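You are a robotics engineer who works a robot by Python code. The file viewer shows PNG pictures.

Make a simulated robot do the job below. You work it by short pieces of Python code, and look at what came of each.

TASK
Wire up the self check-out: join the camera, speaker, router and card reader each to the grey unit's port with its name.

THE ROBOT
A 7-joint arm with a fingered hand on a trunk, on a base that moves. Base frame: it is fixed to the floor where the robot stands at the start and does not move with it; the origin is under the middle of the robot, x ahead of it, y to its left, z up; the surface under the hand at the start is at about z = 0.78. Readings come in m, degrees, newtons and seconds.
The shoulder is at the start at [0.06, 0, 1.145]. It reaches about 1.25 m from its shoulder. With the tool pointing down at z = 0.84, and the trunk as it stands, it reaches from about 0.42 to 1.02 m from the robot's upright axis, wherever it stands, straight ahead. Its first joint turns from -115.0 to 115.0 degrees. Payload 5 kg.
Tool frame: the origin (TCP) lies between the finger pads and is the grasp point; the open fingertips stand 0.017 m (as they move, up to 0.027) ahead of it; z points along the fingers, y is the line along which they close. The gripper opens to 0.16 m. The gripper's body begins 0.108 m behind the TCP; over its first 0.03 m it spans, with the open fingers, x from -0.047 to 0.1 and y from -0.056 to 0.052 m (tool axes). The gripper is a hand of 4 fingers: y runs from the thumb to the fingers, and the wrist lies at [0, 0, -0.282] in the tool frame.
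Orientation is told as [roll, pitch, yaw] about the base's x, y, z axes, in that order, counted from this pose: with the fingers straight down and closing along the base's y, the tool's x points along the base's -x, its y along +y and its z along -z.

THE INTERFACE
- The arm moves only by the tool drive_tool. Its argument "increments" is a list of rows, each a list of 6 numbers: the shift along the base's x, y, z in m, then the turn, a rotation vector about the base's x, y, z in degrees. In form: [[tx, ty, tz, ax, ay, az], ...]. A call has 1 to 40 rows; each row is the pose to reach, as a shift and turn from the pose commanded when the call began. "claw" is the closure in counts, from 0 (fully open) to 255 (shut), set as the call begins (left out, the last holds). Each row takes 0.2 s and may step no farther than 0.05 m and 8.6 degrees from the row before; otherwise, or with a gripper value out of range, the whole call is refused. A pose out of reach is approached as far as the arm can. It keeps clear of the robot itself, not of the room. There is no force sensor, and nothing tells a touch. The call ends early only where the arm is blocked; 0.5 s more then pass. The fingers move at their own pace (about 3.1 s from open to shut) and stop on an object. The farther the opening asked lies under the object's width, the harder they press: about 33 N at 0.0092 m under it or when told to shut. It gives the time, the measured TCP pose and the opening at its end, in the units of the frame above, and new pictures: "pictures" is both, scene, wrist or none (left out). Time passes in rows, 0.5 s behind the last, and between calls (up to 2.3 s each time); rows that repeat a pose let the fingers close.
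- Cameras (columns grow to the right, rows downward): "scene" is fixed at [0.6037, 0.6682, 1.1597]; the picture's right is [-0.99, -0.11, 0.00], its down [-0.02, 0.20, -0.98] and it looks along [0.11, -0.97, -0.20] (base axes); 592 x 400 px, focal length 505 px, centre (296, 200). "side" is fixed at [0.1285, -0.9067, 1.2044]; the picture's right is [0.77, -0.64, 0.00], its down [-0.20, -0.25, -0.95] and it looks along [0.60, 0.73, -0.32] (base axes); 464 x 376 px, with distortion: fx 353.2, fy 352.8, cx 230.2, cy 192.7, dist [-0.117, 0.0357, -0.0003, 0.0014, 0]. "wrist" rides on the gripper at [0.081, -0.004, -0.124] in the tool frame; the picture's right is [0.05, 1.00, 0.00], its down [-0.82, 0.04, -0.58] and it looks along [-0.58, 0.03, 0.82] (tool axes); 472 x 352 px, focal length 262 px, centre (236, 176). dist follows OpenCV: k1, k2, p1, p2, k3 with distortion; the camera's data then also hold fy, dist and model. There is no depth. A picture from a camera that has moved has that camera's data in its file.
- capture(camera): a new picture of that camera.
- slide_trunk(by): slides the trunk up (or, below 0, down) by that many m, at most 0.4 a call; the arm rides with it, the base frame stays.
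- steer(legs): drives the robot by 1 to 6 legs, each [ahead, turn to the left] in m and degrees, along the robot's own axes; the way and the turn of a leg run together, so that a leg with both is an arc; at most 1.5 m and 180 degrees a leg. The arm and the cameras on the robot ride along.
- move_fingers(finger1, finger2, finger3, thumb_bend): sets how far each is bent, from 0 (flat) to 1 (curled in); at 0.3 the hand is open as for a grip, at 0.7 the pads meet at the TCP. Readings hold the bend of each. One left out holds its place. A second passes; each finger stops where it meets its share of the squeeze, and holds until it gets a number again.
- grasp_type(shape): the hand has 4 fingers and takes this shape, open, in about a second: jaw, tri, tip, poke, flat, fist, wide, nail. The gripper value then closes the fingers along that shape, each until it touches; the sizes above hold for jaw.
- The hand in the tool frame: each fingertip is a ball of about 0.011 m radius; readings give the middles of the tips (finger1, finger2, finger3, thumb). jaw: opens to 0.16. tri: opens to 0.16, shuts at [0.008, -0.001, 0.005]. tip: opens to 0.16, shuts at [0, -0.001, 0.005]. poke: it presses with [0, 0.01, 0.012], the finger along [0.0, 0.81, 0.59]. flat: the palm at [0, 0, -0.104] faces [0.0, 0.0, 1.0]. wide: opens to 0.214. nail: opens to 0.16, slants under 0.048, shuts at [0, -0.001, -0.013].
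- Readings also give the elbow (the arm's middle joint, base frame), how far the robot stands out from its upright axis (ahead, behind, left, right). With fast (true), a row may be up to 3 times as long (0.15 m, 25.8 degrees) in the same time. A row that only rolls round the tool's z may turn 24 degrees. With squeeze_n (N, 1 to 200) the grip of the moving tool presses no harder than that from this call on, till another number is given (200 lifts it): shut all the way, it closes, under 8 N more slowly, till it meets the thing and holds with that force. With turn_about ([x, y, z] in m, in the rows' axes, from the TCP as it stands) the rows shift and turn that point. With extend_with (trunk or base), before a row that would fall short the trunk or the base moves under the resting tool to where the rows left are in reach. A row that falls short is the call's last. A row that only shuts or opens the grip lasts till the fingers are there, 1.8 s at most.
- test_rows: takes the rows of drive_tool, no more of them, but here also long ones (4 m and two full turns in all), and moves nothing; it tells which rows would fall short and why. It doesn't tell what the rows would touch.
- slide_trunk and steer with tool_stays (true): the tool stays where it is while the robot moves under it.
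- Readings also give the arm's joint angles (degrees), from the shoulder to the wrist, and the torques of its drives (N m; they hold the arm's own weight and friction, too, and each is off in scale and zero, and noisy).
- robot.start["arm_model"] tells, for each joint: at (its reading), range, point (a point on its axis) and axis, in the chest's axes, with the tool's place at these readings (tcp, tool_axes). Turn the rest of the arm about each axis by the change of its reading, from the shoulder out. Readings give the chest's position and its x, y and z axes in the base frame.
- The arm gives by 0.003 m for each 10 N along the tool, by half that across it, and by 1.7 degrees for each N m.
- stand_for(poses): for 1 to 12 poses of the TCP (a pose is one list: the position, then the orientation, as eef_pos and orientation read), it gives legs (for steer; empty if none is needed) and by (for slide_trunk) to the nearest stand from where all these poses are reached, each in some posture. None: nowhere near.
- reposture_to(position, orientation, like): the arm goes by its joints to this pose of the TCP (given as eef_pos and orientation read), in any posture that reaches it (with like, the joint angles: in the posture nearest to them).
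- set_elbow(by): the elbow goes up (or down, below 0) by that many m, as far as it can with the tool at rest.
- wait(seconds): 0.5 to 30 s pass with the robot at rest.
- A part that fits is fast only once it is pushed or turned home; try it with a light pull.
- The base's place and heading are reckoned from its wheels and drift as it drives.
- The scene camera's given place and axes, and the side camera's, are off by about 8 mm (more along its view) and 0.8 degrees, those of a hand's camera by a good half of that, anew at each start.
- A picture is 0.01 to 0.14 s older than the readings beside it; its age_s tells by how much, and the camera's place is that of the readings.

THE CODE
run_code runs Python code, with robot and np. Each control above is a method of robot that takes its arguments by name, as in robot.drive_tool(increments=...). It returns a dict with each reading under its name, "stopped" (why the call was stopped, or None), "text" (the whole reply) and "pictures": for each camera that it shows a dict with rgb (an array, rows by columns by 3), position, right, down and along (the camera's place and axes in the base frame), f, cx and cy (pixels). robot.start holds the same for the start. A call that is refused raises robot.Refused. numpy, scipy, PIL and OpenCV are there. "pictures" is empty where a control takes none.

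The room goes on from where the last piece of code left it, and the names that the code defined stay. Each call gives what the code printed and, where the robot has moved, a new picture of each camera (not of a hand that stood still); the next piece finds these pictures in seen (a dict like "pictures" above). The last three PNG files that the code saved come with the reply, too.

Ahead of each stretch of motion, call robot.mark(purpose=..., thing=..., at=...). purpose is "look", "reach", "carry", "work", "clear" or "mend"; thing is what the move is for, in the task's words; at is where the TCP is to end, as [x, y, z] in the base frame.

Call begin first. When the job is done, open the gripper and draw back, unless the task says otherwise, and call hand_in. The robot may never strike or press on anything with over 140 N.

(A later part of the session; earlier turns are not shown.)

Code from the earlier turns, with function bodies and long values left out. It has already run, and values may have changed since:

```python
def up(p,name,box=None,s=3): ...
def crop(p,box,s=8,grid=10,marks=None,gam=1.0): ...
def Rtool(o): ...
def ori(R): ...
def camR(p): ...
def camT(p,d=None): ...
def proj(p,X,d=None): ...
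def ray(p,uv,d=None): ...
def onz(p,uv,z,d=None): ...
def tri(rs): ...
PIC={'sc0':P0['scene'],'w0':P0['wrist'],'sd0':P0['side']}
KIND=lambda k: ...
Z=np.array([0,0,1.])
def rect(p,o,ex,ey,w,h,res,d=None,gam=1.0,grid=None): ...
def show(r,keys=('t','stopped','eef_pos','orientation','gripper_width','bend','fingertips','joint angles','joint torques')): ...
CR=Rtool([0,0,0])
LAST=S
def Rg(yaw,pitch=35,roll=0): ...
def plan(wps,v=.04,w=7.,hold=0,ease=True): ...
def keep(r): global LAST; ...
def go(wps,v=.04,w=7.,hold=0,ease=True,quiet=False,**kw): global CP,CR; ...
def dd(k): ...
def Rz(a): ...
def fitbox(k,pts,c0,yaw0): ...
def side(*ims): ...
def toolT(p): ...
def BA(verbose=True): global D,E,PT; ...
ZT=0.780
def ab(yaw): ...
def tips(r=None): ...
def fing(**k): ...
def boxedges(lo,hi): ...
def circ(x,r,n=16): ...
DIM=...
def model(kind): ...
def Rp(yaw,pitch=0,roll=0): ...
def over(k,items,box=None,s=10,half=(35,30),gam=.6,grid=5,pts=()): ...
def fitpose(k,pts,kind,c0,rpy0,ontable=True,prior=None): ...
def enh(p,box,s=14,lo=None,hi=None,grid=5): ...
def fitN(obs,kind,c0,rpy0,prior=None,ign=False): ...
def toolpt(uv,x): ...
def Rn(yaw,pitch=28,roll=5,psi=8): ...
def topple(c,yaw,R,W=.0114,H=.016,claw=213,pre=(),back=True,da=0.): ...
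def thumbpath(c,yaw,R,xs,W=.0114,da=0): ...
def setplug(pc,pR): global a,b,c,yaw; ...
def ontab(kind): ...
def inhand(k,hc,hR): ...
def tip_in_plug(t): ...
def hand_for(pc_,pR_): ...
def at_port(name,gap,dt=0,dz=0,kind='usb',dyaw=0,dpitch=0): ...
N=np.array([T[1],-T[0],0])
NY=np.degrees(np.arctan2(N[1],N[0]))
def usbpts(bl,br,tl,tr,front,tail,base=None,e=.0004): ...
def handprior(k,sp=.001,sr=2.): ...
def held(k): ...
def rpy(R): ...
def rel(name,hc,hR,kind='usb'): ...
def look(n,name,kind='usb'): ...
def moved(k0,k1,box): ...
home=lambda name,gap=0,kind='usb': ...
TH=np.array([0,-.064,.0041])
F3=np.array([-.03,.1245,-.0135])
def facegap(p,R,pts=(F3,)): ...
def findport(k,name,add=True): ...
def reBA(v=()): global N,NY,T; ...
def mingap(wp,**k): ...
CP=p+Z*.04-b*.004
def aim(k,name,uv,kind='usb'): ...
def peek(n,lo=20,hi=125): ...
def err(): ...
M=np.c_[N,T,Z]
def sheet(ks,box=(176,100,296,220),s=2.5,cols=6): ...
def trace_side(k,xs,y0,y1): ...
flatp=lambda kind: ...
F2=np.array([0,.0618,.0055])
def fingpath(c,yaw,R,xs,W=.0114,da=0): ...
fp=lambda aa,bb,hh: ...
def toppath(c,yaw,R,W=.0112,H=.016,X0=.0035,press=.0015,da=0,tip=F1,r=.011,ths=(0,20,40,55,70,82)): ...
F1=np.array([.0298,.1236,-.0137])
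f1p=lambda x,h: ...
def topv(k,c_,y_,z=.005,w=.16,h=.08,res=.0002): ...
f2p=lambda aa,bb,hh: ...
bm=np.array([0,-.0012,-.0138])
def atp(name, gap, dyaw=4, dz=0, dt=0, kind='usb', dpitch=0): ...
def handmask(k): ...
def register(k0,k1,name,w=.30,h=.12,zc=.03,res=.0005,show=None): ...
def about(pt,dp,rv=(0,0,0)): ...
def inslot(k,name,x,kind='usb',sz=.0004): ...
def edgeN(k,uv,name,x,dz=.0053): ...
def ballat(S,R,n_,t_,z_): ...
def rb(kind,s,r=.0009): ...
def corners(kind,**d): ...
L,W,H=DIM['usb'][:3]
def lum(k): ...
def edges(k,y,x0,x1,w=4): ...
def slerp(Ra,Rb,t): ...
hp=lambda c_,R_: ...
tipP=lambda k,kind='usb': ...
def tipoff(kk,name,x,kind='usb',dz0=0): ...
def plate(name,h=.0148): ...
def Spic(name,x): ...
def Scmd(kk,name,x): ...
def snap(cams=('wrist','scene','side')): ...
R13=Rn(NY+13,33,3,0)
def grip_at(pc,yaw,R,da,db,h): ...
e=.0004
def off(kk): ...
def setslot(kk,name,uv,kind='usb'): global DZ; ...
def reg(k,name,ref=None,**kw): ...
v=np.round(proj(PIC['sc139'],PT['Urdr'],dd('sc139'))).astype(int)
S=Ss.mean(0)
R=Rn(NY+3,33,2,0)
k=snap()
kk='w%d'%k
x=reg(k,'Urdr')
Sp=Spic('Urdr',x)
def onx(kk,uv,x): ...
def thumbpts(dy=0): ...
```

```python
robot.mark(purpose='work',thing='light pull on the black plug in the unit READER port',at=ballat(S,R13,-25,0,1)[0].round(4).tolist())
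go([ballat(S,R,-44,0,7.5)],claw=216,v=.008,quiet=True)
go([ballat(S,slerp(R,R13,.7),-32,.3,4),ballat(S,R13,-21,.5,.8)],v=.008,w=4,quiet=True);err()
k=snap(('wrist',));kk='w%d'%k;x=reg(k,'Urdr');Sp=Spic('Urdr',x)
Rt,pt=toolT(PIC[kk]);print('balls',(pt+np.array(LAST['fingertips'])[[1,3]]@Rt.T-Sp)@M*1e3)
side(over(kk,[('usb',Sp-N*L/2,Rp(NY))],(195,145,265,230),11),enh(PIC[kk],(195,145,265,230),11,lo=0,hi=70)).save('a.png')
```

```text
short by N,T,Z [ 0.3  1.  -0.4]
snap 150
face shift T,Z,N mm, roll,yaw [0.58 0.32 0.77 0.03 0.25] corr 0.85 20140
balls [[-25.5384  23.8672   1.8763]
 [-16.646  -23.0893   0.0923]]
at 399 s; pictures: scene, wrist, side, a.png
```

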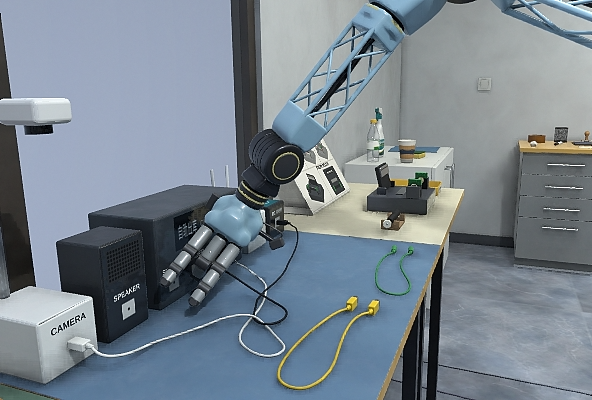

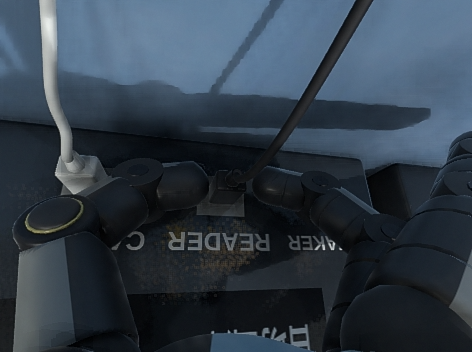

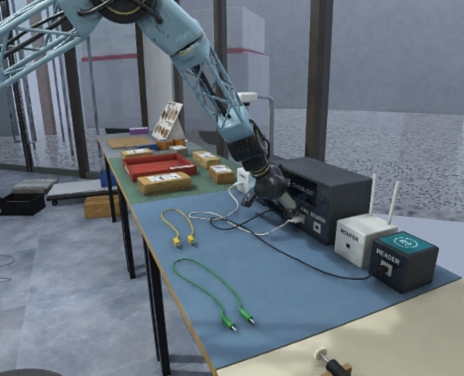

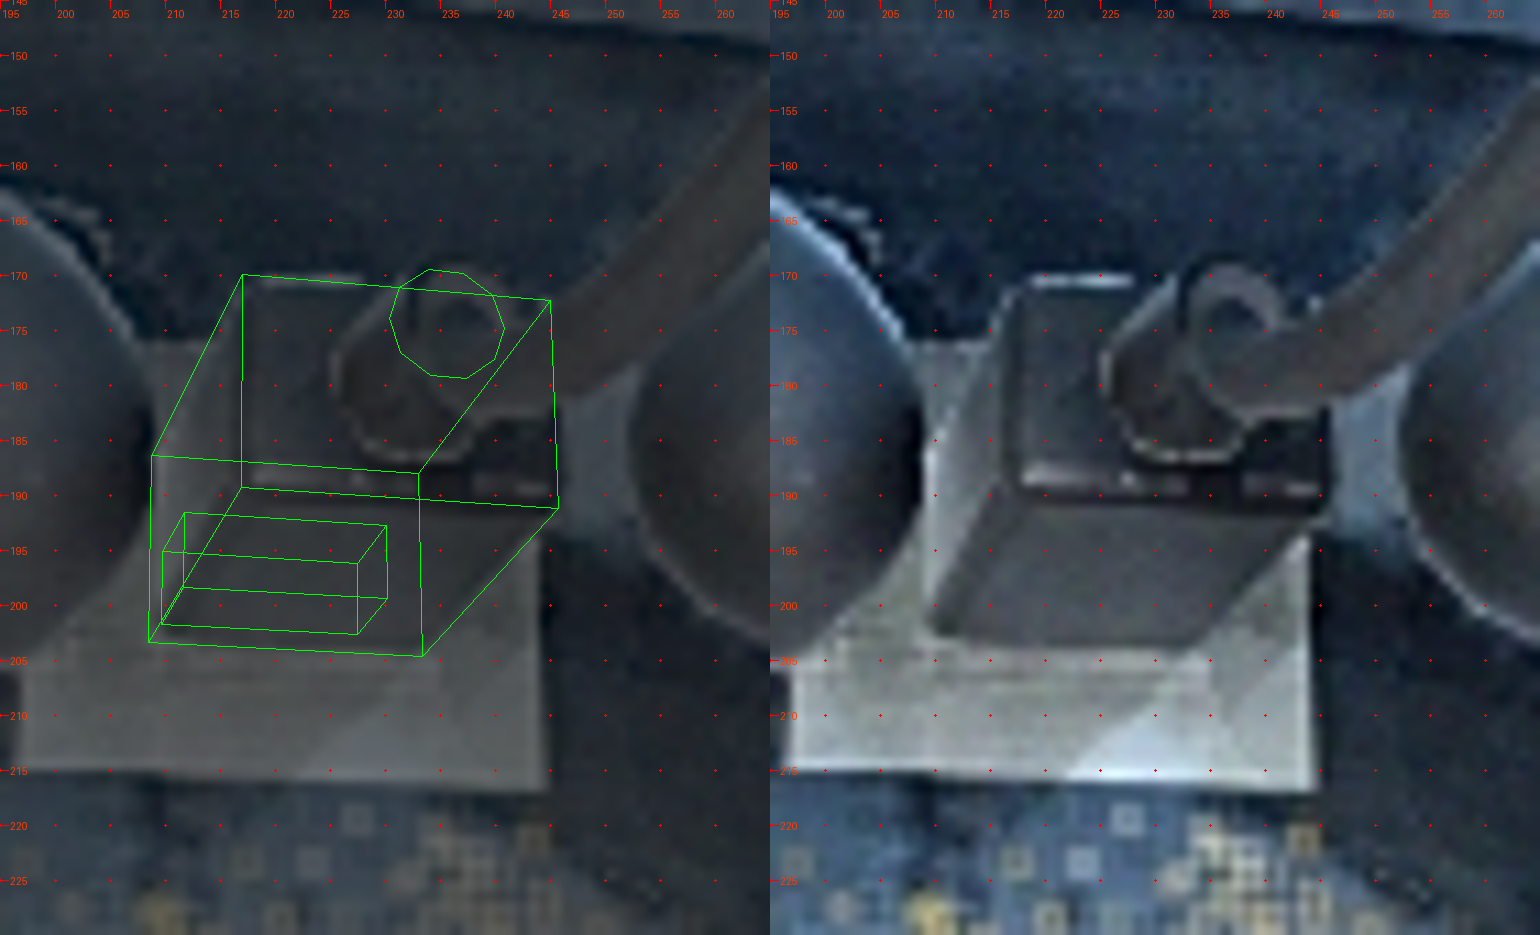

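```python
go([(CP,CR)],claw=238,squeeze_n=22,hold=1);err()
k0=snap(('wrist','scene'))
go([about(CP,(-4.5,0,-.5))],v=.002,hold=1);err()
k=snap(('wrist','scene'))
ims=[]
for k_ in(k0,k):
    kk='w%d'%k_;x=reg(k_,'Urdr');Sp=Spic('Urdr',x)
    ims.append(over(kk,[('usb',Sp-N*L/2,Rp(NY))],(195,145,265,230),11,gam=.5));print(lum(kk)[198:220,225].round())
side(*ims).save('a.png')
```

```text
{'t': 400.3, 'stopped': None, 'eef_pos': [0.8931, -0.2397, 0.8102], 'orientation': [3.4, -33.2, -5.4], 'gripper_width': 0.0125, 'bend': [0.17, 0.73, 0.17, 0.57], 'fingertips': [[0.0307, 0.107, -0.0016], [-0.0003, 0.0157, -0.0126], [-0.0301, 0.1063, -0.0007], [0.0003, -0.0205, -0.0139]], 'joint angles': [38.8, 57.9, 28.0, 92.5, -71.4, 7.8, -45.8], 'joint torques': [-1.15, -48.12, 4.97, -13.33, -0.21, -2.22, -0.57]}
rows 2 err mm [-0.  -1.8  1.3] deg [-0.17 -0.24 -0.47]
short by N,T,Z [-0.5  1.7 -1.3]
snap 151
{'t': 401.7, 'stopped': None, 'eef_pos': [0.8916, -0.2379, 0.8093], 'orientation': [3.6, -33.2, -5.1], 'gripper_width': 0.0124, 'bend': [0.26, 0.72, 0.25, 0.56], 'fingertips': [[0.03, 0.0954, 0.0039], [-0.0003, 0.0157, -0.0126], [-0.0307, 0.096, 0.0042], [0.0, -0.0209, -0.0138]], 'joint angles': [39.0, 57.8, 28.0, 92.9, -71.5, 7.4, -46.0], 'joint torques': [-1.7, -45.01, 3.31, -8.14, 0.12, -1.23, -0.3]}
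rows 5 err mm [ 2.8 -1.3  0.9] deg [-0.   -0.25 -0.06]
short by N,T,Z [-3.1  0.4 -0.9]
snap 152
face shift T,Z,N mm, roll,yaw [ 1.74  0.19 -0.43 -0.08  0.16] corr 0.85 20405
[22. 20. 20. 22. 24. 23. 31. 40. 39. 39. 33. 36. 38. 40. 40. 42. 48. 56. 23. 13. 15. 24.]
face shift T,Z,N mm, roll,yaw [ 0.9  -0.57  1.33 -0.13  0.2 ] corr 0.86 20781
[18. 20. 22. 22. 21. 20. 19. 34. 37. 38. 33. 36. 37. 41. 40. 44. 44. 45. 48. 36.  6. 13.]
at 402 s; pictures: scene, wrist, side, a.png
```

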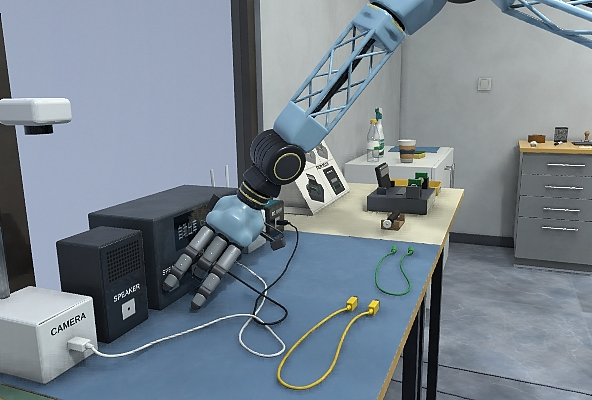

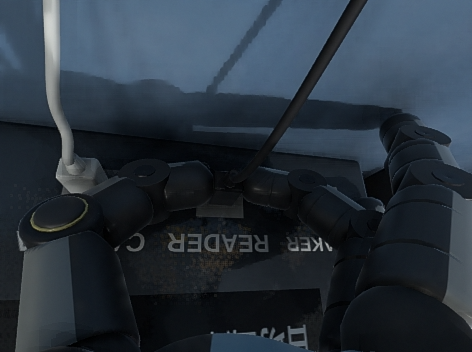

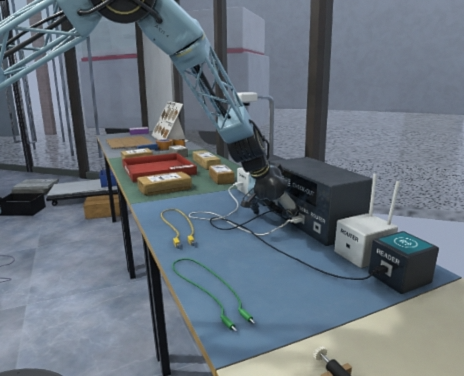

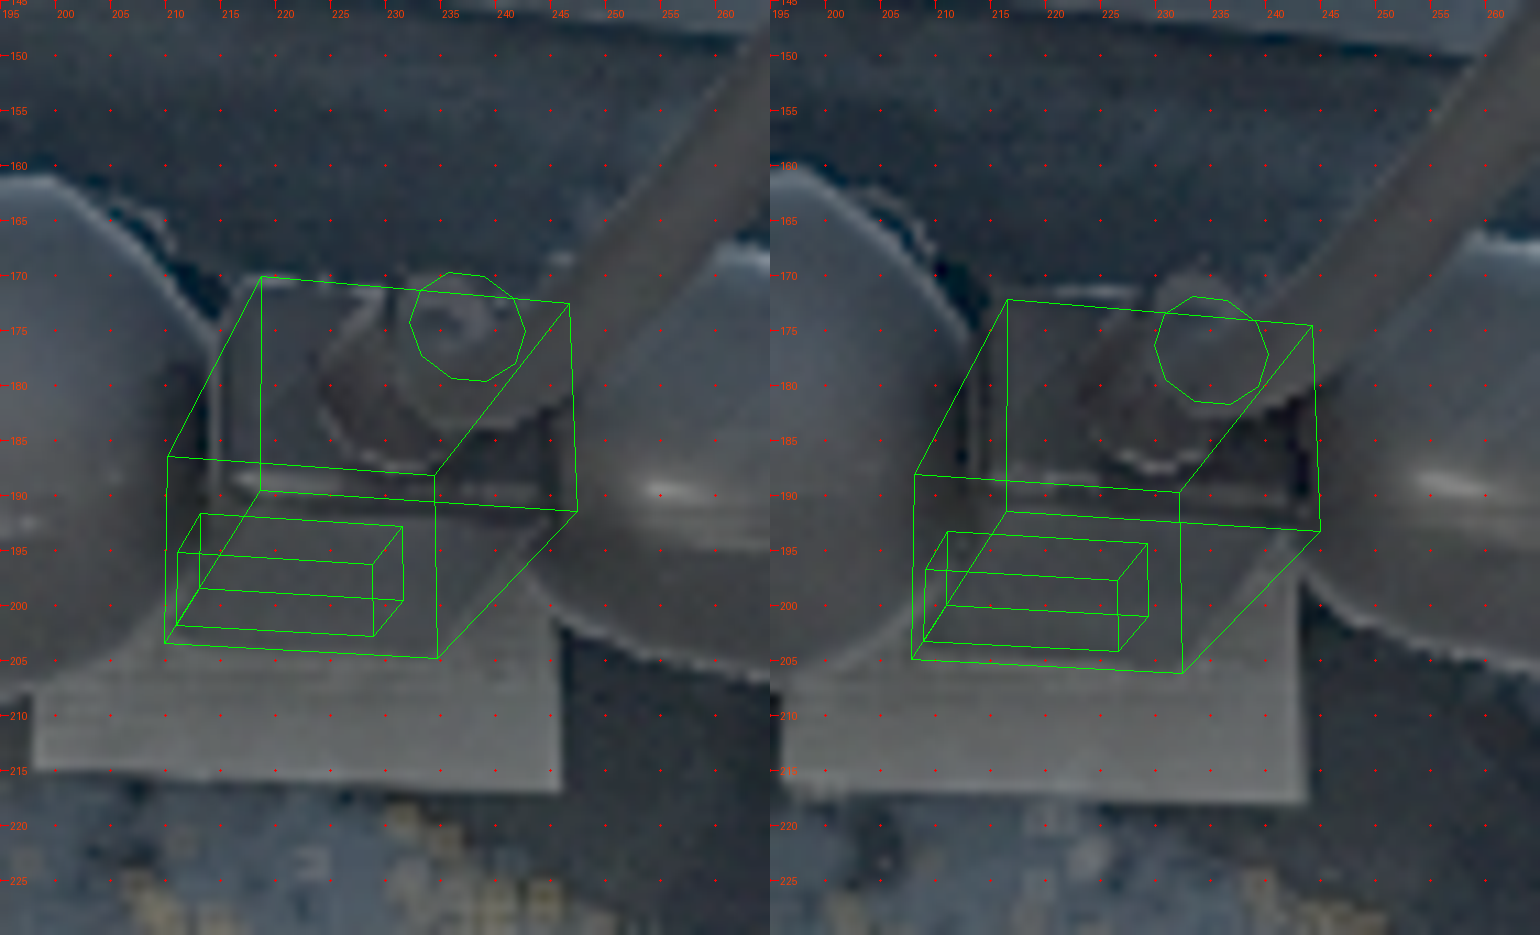

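```python
fing(finger1=0,finger3=0)
go([about(CP,(8.5,.5,.3))],v=.003,hold=0);err()
k0=snap(('wrist',))
robot.mark(purpose='clear',thing='black plug in the unit READER port',at=ballat(S,R13,-60,0,28)[0].round(4).tolist())
go([about(CP,(-3.5,0,0))],claw=208,quiet=True)
go([ballat(S,R13,-38,0,8),ballat(S,R13,-58,0,32)],v=.014,quiet=True)
k=snap()
ims=[]
for k_ in(k0,k):
    kk='w%d'%k_;x=reg(k_,'Urdr');Sp=Spic('Urdr',x)
    ims.append(over(kk,[('usb',Sp-N*L/2,Rp(NY))],half=(35,35),s=11,gam=.5))
side(*ims).save('a.png')
side(*[crop(PIC[k_],(v[0]-12,v[1]-15,v[0]+22,v[1]+15),22,2,gam=.6) for k_ in('sc149','sc%d'%k)]).save('b.png');print(lum('sc%d'%k)[269:273,191:199].round())
crop(PIC['sc%d'%k],(200,230,420,400),7,10,gam=.8).save('c.png')
```

```text
402.7 0.1303 [0.05, 0.72, 0.04, 0.56] [[0.0303, 0.1211, -0.012], [-0.0003, 0.0157, -0.0126], [-0.0298, 0.1219, -0.0124], [0.0, -0.0209, -0.0138]] [0.8916, -0.238, 0.8093] [3.6, -33.2, -5.2]
{'t': 404.0, 'stopped': None, 'eef_pos': [0.8934, -0.239, 0.8083], 'orientation': [3.4, -33.2, -5.9], 'gripper_width': 0.1319, 'bend': [0.03, 0.72, 0.01, 0.57], 'fingertips': [[0.0307, 0.1226, -0.0143], [-0.0001, 0.0157, -0.0126], [-0.0298, 0.1251, -0.0163], [-0.0002, -0.0199, -0.0145]], 'joint angles': [38.7, 58.0, 27.8, 92.2, -71.2, 7.8, -45.7], 'joint torques': [-1.21, -52.04, 6.07, -18.41, -0.74, -3.63, -0.84]}
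rows 5 err mm [-3.7 -0.5 -0.4] deg [-0.17 -0.24 -0.97]
short by N,T,Z [3.4 1.5 0.4]
snap 153
snap 154
face shift T,Z,N mm, roll,yaw [ 0.34 -0.88  0.54  0.    0.02] corr 0.82 20478
face shift T,Z,N mm, roll,yaw [ 1.76 -0.68  0.62 -0.02 -0.01] corr 0.88 12953
[[35. 84. 87. 22.  3. 14. 16. 11.]
 [27. 80. 82. 30.  5. 16. 14. 14.]
 [21. 72. 79. 33.  4. 12. 14. 14.]
 [21. 70. 79. 49.  1.  9. 12. 12.]]
at 407 s; pictures: scene, wrist, side, a.png, b.png, c.png
```

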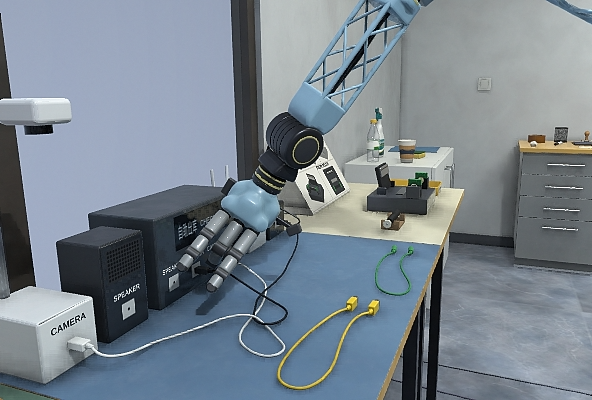

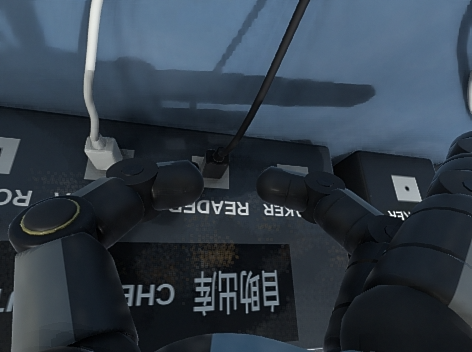

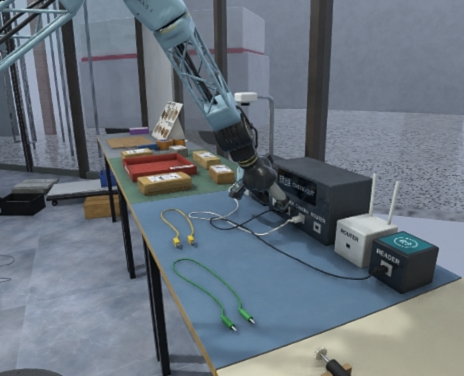

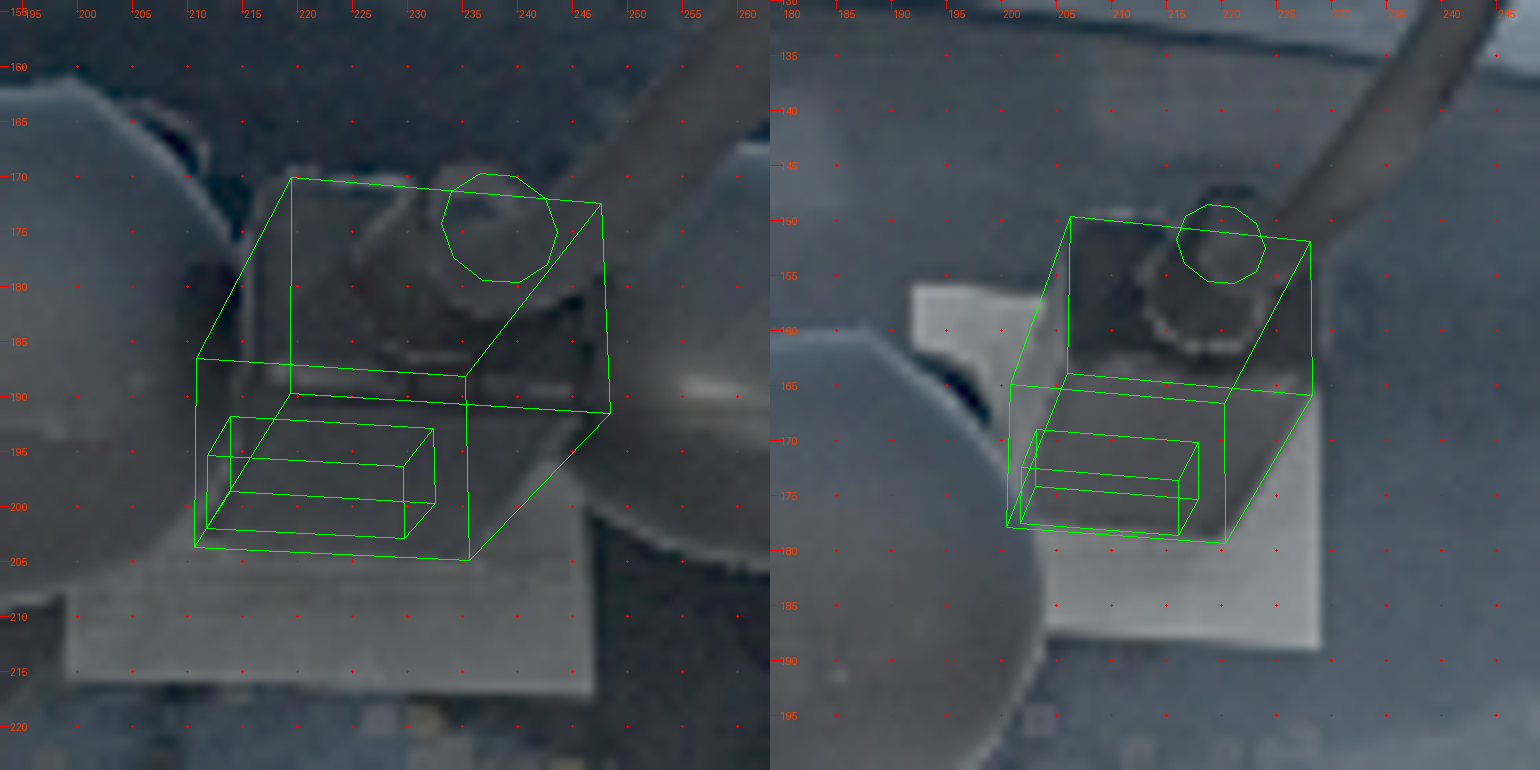

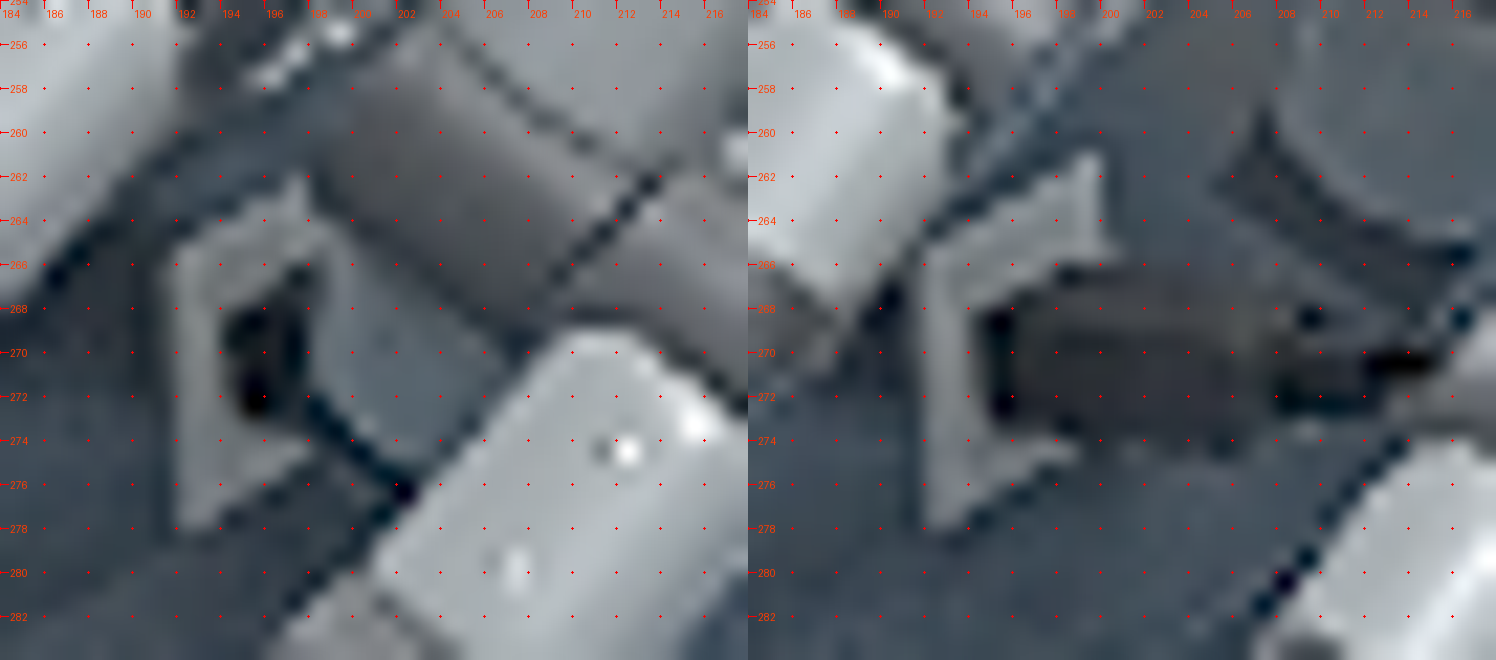

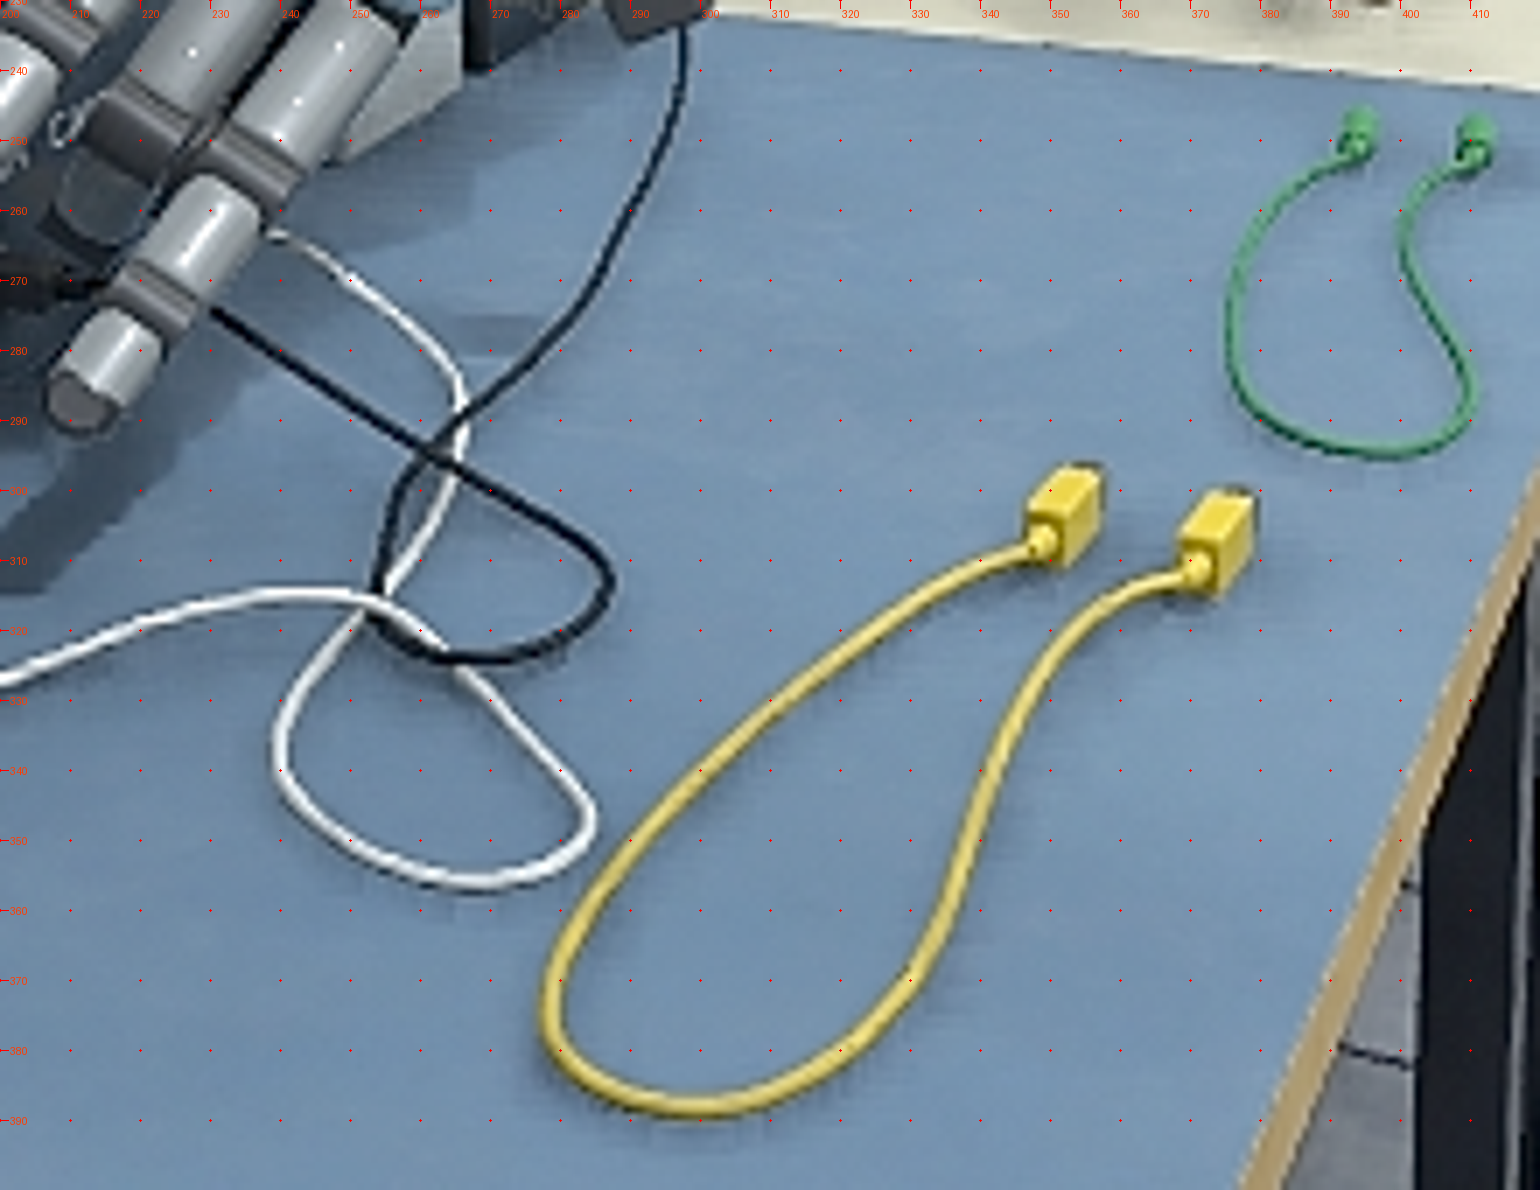

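```python
print(DIM)
Y1=np.array([.5978,-.171,ZT+.0088]);Y2=np.array([.5606,-.1563,ZT+.0088])
vis=[]
for kk in PIC:
    if kk[0]=='w':
        try:
            Rc,cc=camT(PIC[kk],dd(kk));z=(Y1-cc)@Rc[:,2];u_=proj(PIC[kk],Y1,dd(kk))
            if z>0 and 10<u_[0]<462 and 10<u_[1]<342:vis.append((kk,round(z,3),np.round(u_)))
        except Exception as ex:pass
print(vis)
side(crop(PIC['w132'],(0,0,260,70),6,10,gam=.7)).save('a.png')
it=[('eth',Y1,Rp(-110,0,90)),('eth',Y2,Rp(-110,0,90))]
side(over('sc154',it,(340,288,385,322),18),over('sd154',it,(165,226,205,256),18)).save('b.png')
```

```text
{'usb': (0.027, 0.016, 0.0112, 0.0075, 0.012, 0.0045), 'eth': (0.027, 0.017, 0.013, 0.012, 0.0117, 0.008), 'jack': (0.028, 0.012, 0.012, 0.014, 0.0035, 0.0035)}
[('w0', np.float64(0.547), array([369., 122.]))]
at 407 s; pictures: a.png, b.png
```

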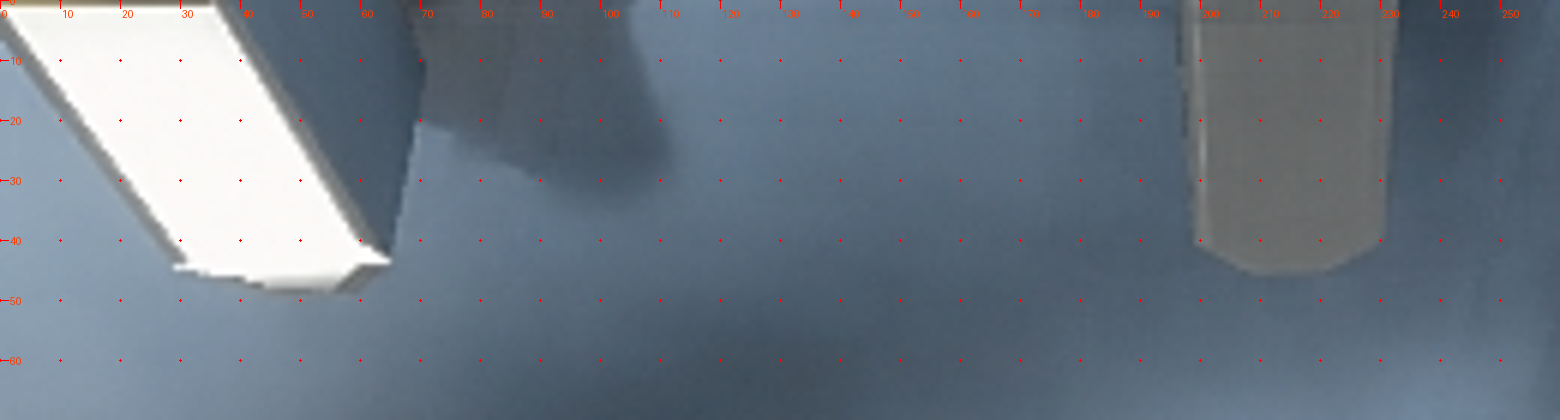

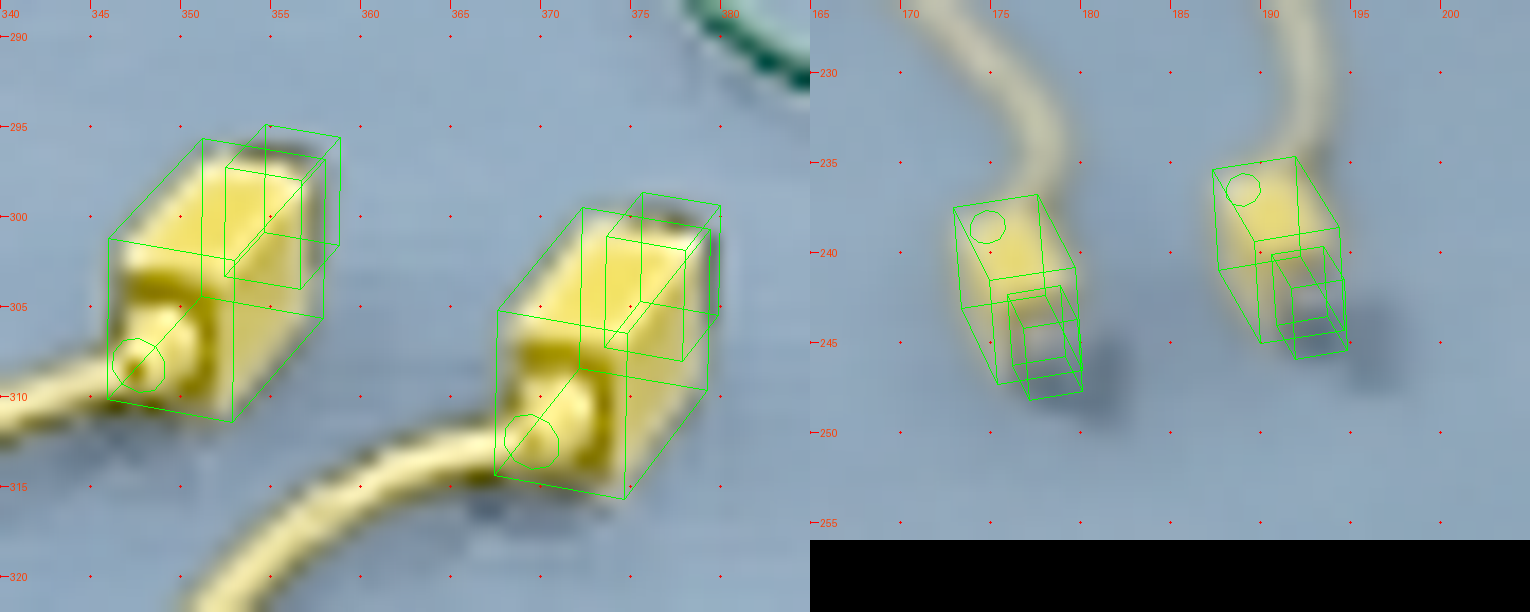

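```python
kk='w132';d_=dd(kk)
for h_ in (.0130,.0138):
    P=lambda uv:onz(PIC[kk],uv,ZT+h_,d_)
    q=[P(uv) for uv in((197,1),(233,1),(198.8,41),(230.8,40.3),(209,45.5),(221,45.3))]
    print('y1',np.round(q,4)[:,:2].tolist(),'w',np.linalg.norm(q[0]-q[1]),np.linalg.norm(q[2]-q[3]),'tipw',np.linalg.norm(q[4]-q[5]),'cham',np.linalg.norm((q[2]+q[3]-q[4]-q[5])/2))
    dv=(q[2]+q[3]-q[0]-q[1])/2;print('yaw',np.degrees(np.arctan2(dv[1],dv[0])),'tip',(q[4]+q[5])/2)
    q=[P(uv) for uv in((-2,1),(38,1),(29,44.5),(65,43.5),(43,48.5),(56,48.5))]
    dv=(q[2]+q[3]-q[0]-q[1])/2;print('y2 w',np.linalg.norm(q[2]-q[3]),'len',np.linalg.norm(dv),'yaw',np.degrees(np.arctan2(dv[1],dv[0])),'tip',(q[4]+q[5])/2)
side(*[crop(PIC[k_],(0,0,260,70),3,10,gam=.7) for k_ in('w131','w134')]).save('a.png')
```

```text
y1 [[0.589, -0.1863], [0.5965, -0.189], [0.5855, -0.1957], [0.5932, -0.1984], [0.5874, -0.1979], [0.5903, -0.199]] w 0.007927353326315527 0.008170236948124968 tipw 0.003123979368348563 cham 0.0014241790910947336
yaw -110.08514740578433 tip [ 0.5889 -0.1984  0.793 ]
y2 w 0.008085922860078682 len 0.010189595546438165 yaw -110.30711614895623 tip [ 0.551  -0.1848  0.793 ]
y1 [[0.5892, -0.1858], [0.5966, -0.1885], [0.5857, -0.1951], [0.5933, -0.1978], [0.5876, -0.1972], [0.5905, -0.1983]] w 0.007818105514135499 0.008057641927462502 tipw 0.0030809274319406844 cham 0.0014045523072930897
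yaw -110.0851474057842 tip [ 0.589  -0.1978  0.7938]
y2 w 0.007974489782031196 len 0.010049171501410019 yaw -110.30711614895613 tip [ 0.5517 -0.1844  0.7938]
at 407 s; pictures: a.png
```

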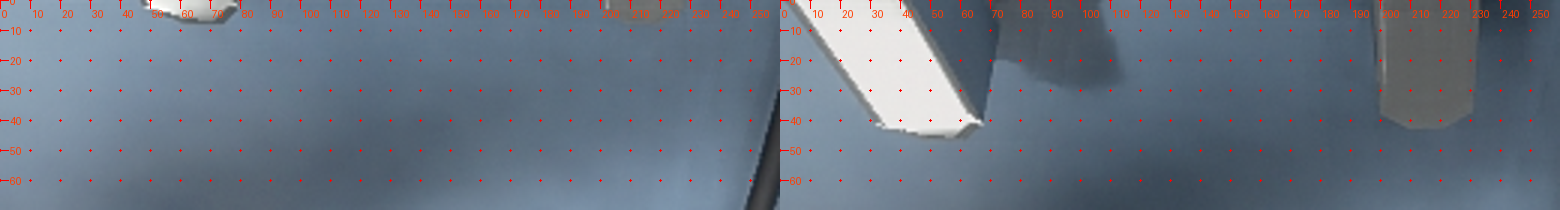

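```python
DIM['eth']=(.028,.016,.0115,.0135,.0117,.008);KD='eth'
yaw=-110.2;a,b=ab(yaw);c=np.array([.5606,-.1583,ZT])
R=Rn(yaw,28,-2.5,0)
hv=fingpath(c,yaw,R,[(25.5,44)],da=-.002)[0]
low=fingpath(c,yaw,R,[(24,19.7)],da=-.002)[0]
print(np.round(low[0]+np.array([TH,F1,F3,F2])@R.T-[0,0,ZT],4))
wp=[(np.array([.78,-.205,.885]),slerp(CR,R,.15)),(np.array([.66,-.165,.89]),slerp(CR,R,.6)),(hv[0]+Z*.016+np.array([.02,-.003,0]),slerp(CR,R,.96)),hv]
print(hv[0],mingap(wp,v=.04,w=8.),robot.test_rows(increments=plan(wp,v=.04,w=8.))['text'])
robot.mark(purpose='reach',thing='outer yellow network plug, to lay it flat',at=hv[0].round(4).tolist())
go(wp,v=.04,w=8.,claw=92,squeeze_n=22)
k=snap();kk='w%d'%k
it=[('eth',c+Z*.008,Rp(yaw,0,90)),('eth',np.array([.5982,-.1725,ZT+.008]),Rp(yaw,0,90))]
over(kk,it,(260,60,400,170),11).save('a.png')
```

```text
[[ 0.4608 -0.1187  0.0264]
 [ 0.6487 -0.151   0.02  ]
 [ 0.6324 -0.2013  0.0478]
 [ 0.5785 -0.1627  0.0197]]
[ 0.523  -0.1396  0.8315] 0.069 every row is in reach
fingertips at the last pose, as now bent (base frame): [[0.653, -0.152, 0.826], [0.55, -0.144, 0.841], [0.636, -0.202, 0.854], [0.501, -0.125, 0.845]]
{'t': 410.8, 'stopped': None, 'eef_pos': [0.5238, -0.1405, 0.8322], 'orientation': [-3.2, -28.1, -108.7], 'gripper_width': 0.1009, 'bend': [0.01, 0.45, 0.02, 0.45], 'fingertips': [[0.0308, 0.1251, -0.0151], [-0.0003, 0.0622, 0.0056], [-0.0302, 0.1246, -0.015], [0.0001, -0.0644, 0.0038]], 'joint angles': [-32.9, 47.8, -41.9, 124.6, 8.5, 28.6, 10.1], 'joint torques': [0.39, -34.52, -14.74, -7.02, -0.42, -0.2, -0.45]}
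rows 16 err mm [ 0.8 -0.9  0.7] deg [-0.02  0.35 -0.  ]
snap 155
at 411 s; pictures: scene, wrist, side, a.png
```

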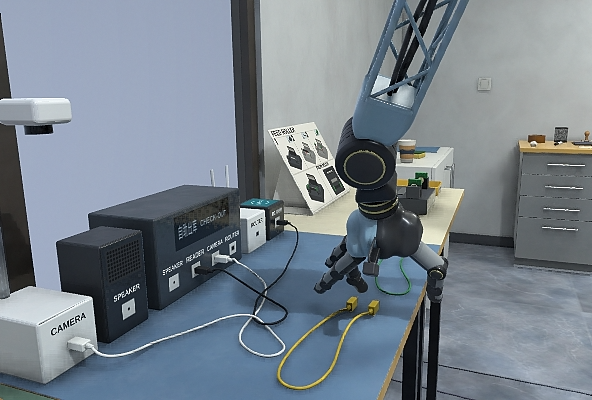

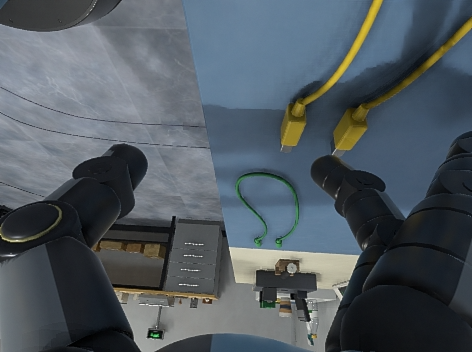

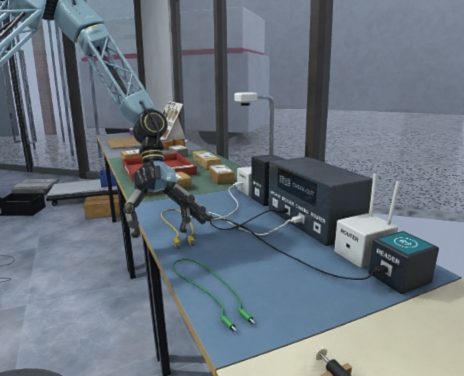

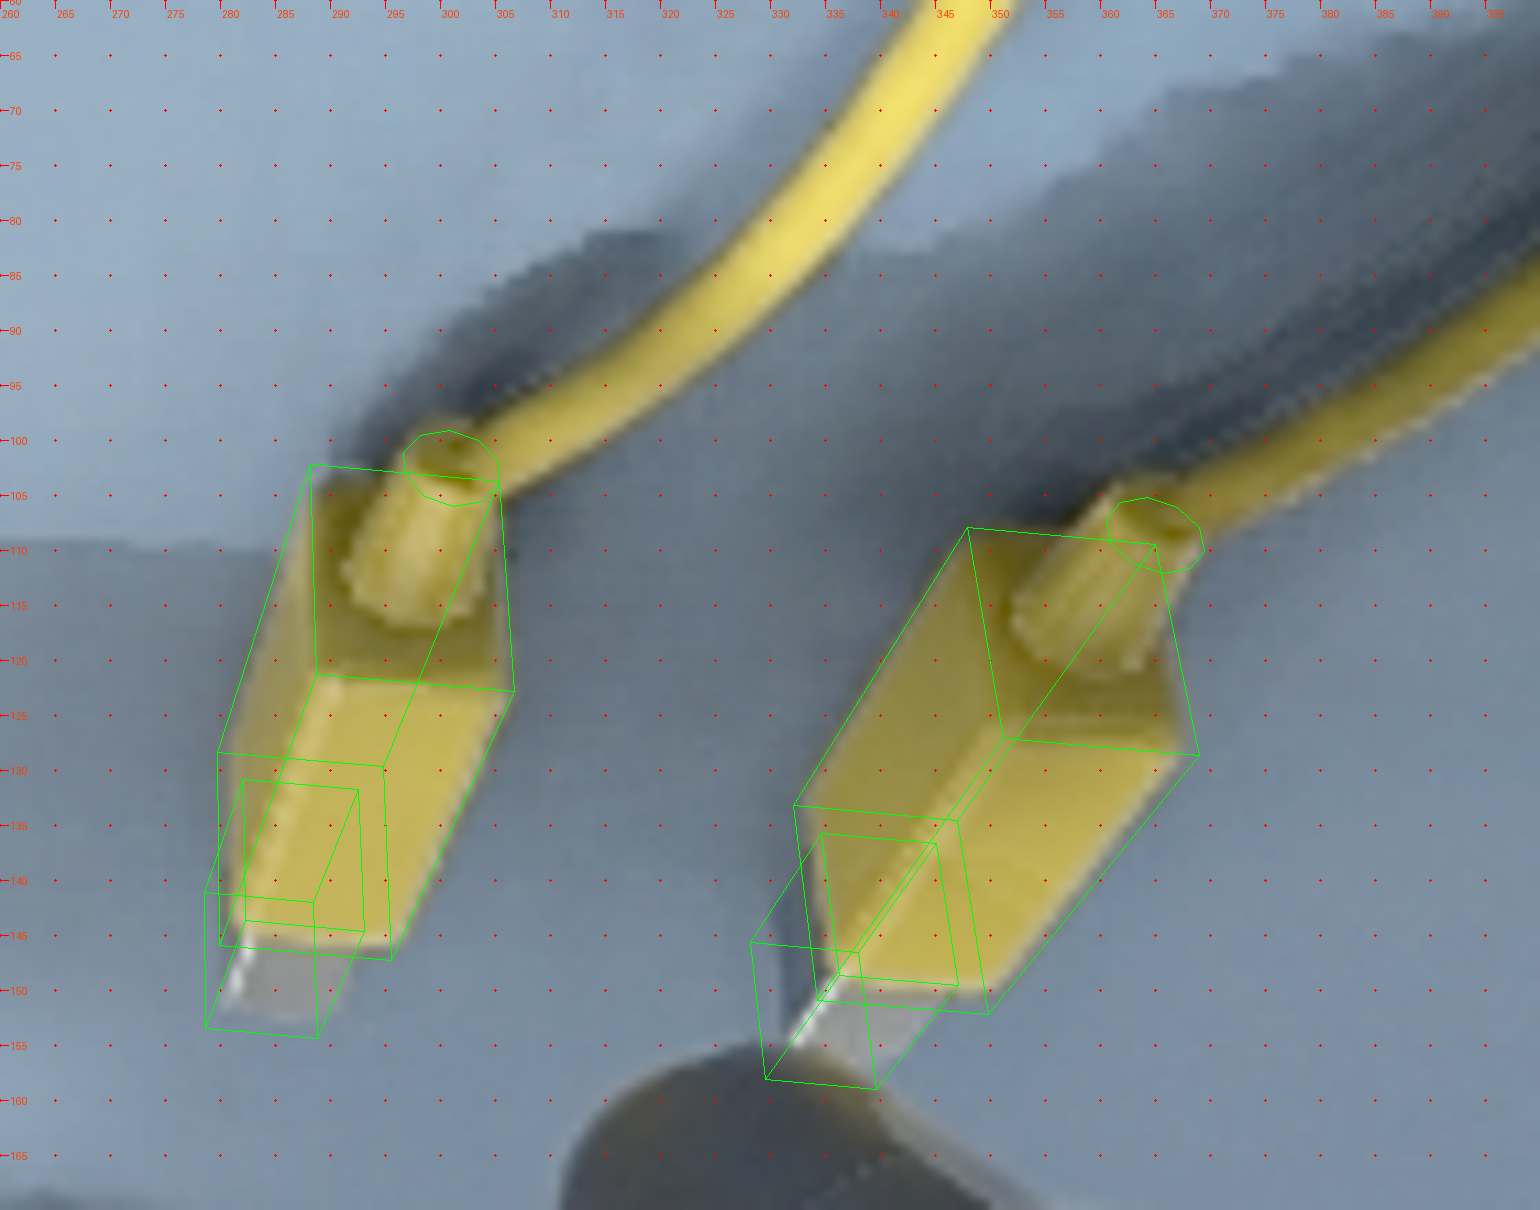

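```python
DIM['eth']=(.027,.016,.0112,.0135,.0117,.008)
def edgeobs(bl,br,tl,tr,fl,fr,tail):
    d={('p',-L/2+e,-W/2+e,H/2):bl,('p',-L/2+e,-W/2+e,-H/2):br,('p',-L/2,W/2,H/2):tl,('p',-L/2,W/2,-H/2):tr,('p',L/2-e,W/2-e,H/2-e):fl,('p',L/2-e,W/2-e,-H/2+e):fr,('p',-L/2-.009,0,0):tail}
    return {k_:v_ for k_,v_ in d.items() if v_ is not None}
Y2c,Y2R=fitN({kk:edgeobs((288,103.8),None,(288.6,121.3),(306.3,122.7),(281.3,145.2),(296,146.3),(300.7,101.5))},'eth',c+Z*.008,[yaw,0,90],prior=flatp('eth'))
Y1c,Y1R=fitN({kk:edgeobs((348,107.8),None,(351.3,126.3),(368.3,127.8),(336,149.2),(350,150.6),(365,106.5))},'eth',Y1,[yaw,0,90],prior=flatp('eth'))
print(off(kk)*1e3)
setplug(Y2c,Y2R);c=c+np.r_[off(kk)[:2],0]*.5
ARC3=[(24,19.5),(21.5,19.7),(15.2,24.3),(9.5,26.5),(5.7,25.8),(2,24.5),(-2,23.4),(-6,22.8),(-12,23.5),(-19,24.6)]
pth=fingpath(c,yaw,R,[(25,30)]+ARC3,da=-.002)
robot.mark(purpose='work',thing='lay the outer yellow network plug flat',at=pth[-1][0].round(4).tolist())
go(pth,v=[.01,.007,.004]+[.0035]*8);err()
k=snap();kk='w%d'%k
side(crop(PIC[kk],(270,100,370,190),9,10,gam=.8),crop(PIC['sd%d'%k],(155,220,205,260),16,10,gam=.8)).save('a.png')
```

```text
[   0.5609   -0.1578    0.7884 -109.1536   -1.2554   90.1177] sd [0.2 0.4 0.3 0.6 0.6 0.9] [-0.  -0.8  0.3 -0.2  0.1 -0.3  0.4 -0.2 -0.3 -0.2 -0.4  1.5  0.2  1.1 -0.1]
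[   0.5983   -0.1708    0.7883 -109.7993   -0.8998   90.4471] sd [0.2 0.5 0.3 0.6 0.6 0.9] [-0.3  0.1 -0.1 -0.7  1.  -0.5 -0.4 -0.3  0.2 -0.5 -0.3  1.6  0.2  0.8 -0.4]
[-0.8543  0.4618  0.7322]
{'t': 414.8, 'stopped': None, 'eef_pos': [0.4832, -0.1242, 0.8122], 'orientation': [-2.7, -28.0, -108.8], 'gripper_width': 0.1002, 'bend': [0.01, 0.45, 0.02, 0.45], 'fingertips': [[0.0308, 0.1251, -0.0151], [-0.0002, 0.0602, 0.0066], [-0.0302, 0.1246, -0.015], [0.0001, -0.0644, 0.0038]], 'joint angles': [-34.7, 48.1, -40.4, 130.2, 9.7, 23.3, 11.7], 'joint torques': [-0.15, -32.81, -13.61, -3.96, -0.45, -0.13, -0.51]}
rows 18 err mm [ 2.3 -0.3  0.1] deg [-0.06 -0.1   0.13]
short by N,T,Z [-2.3 -0.3 -0.1]
snap 156
at 415 s; pictures: scene, wrist, side, a.png
```

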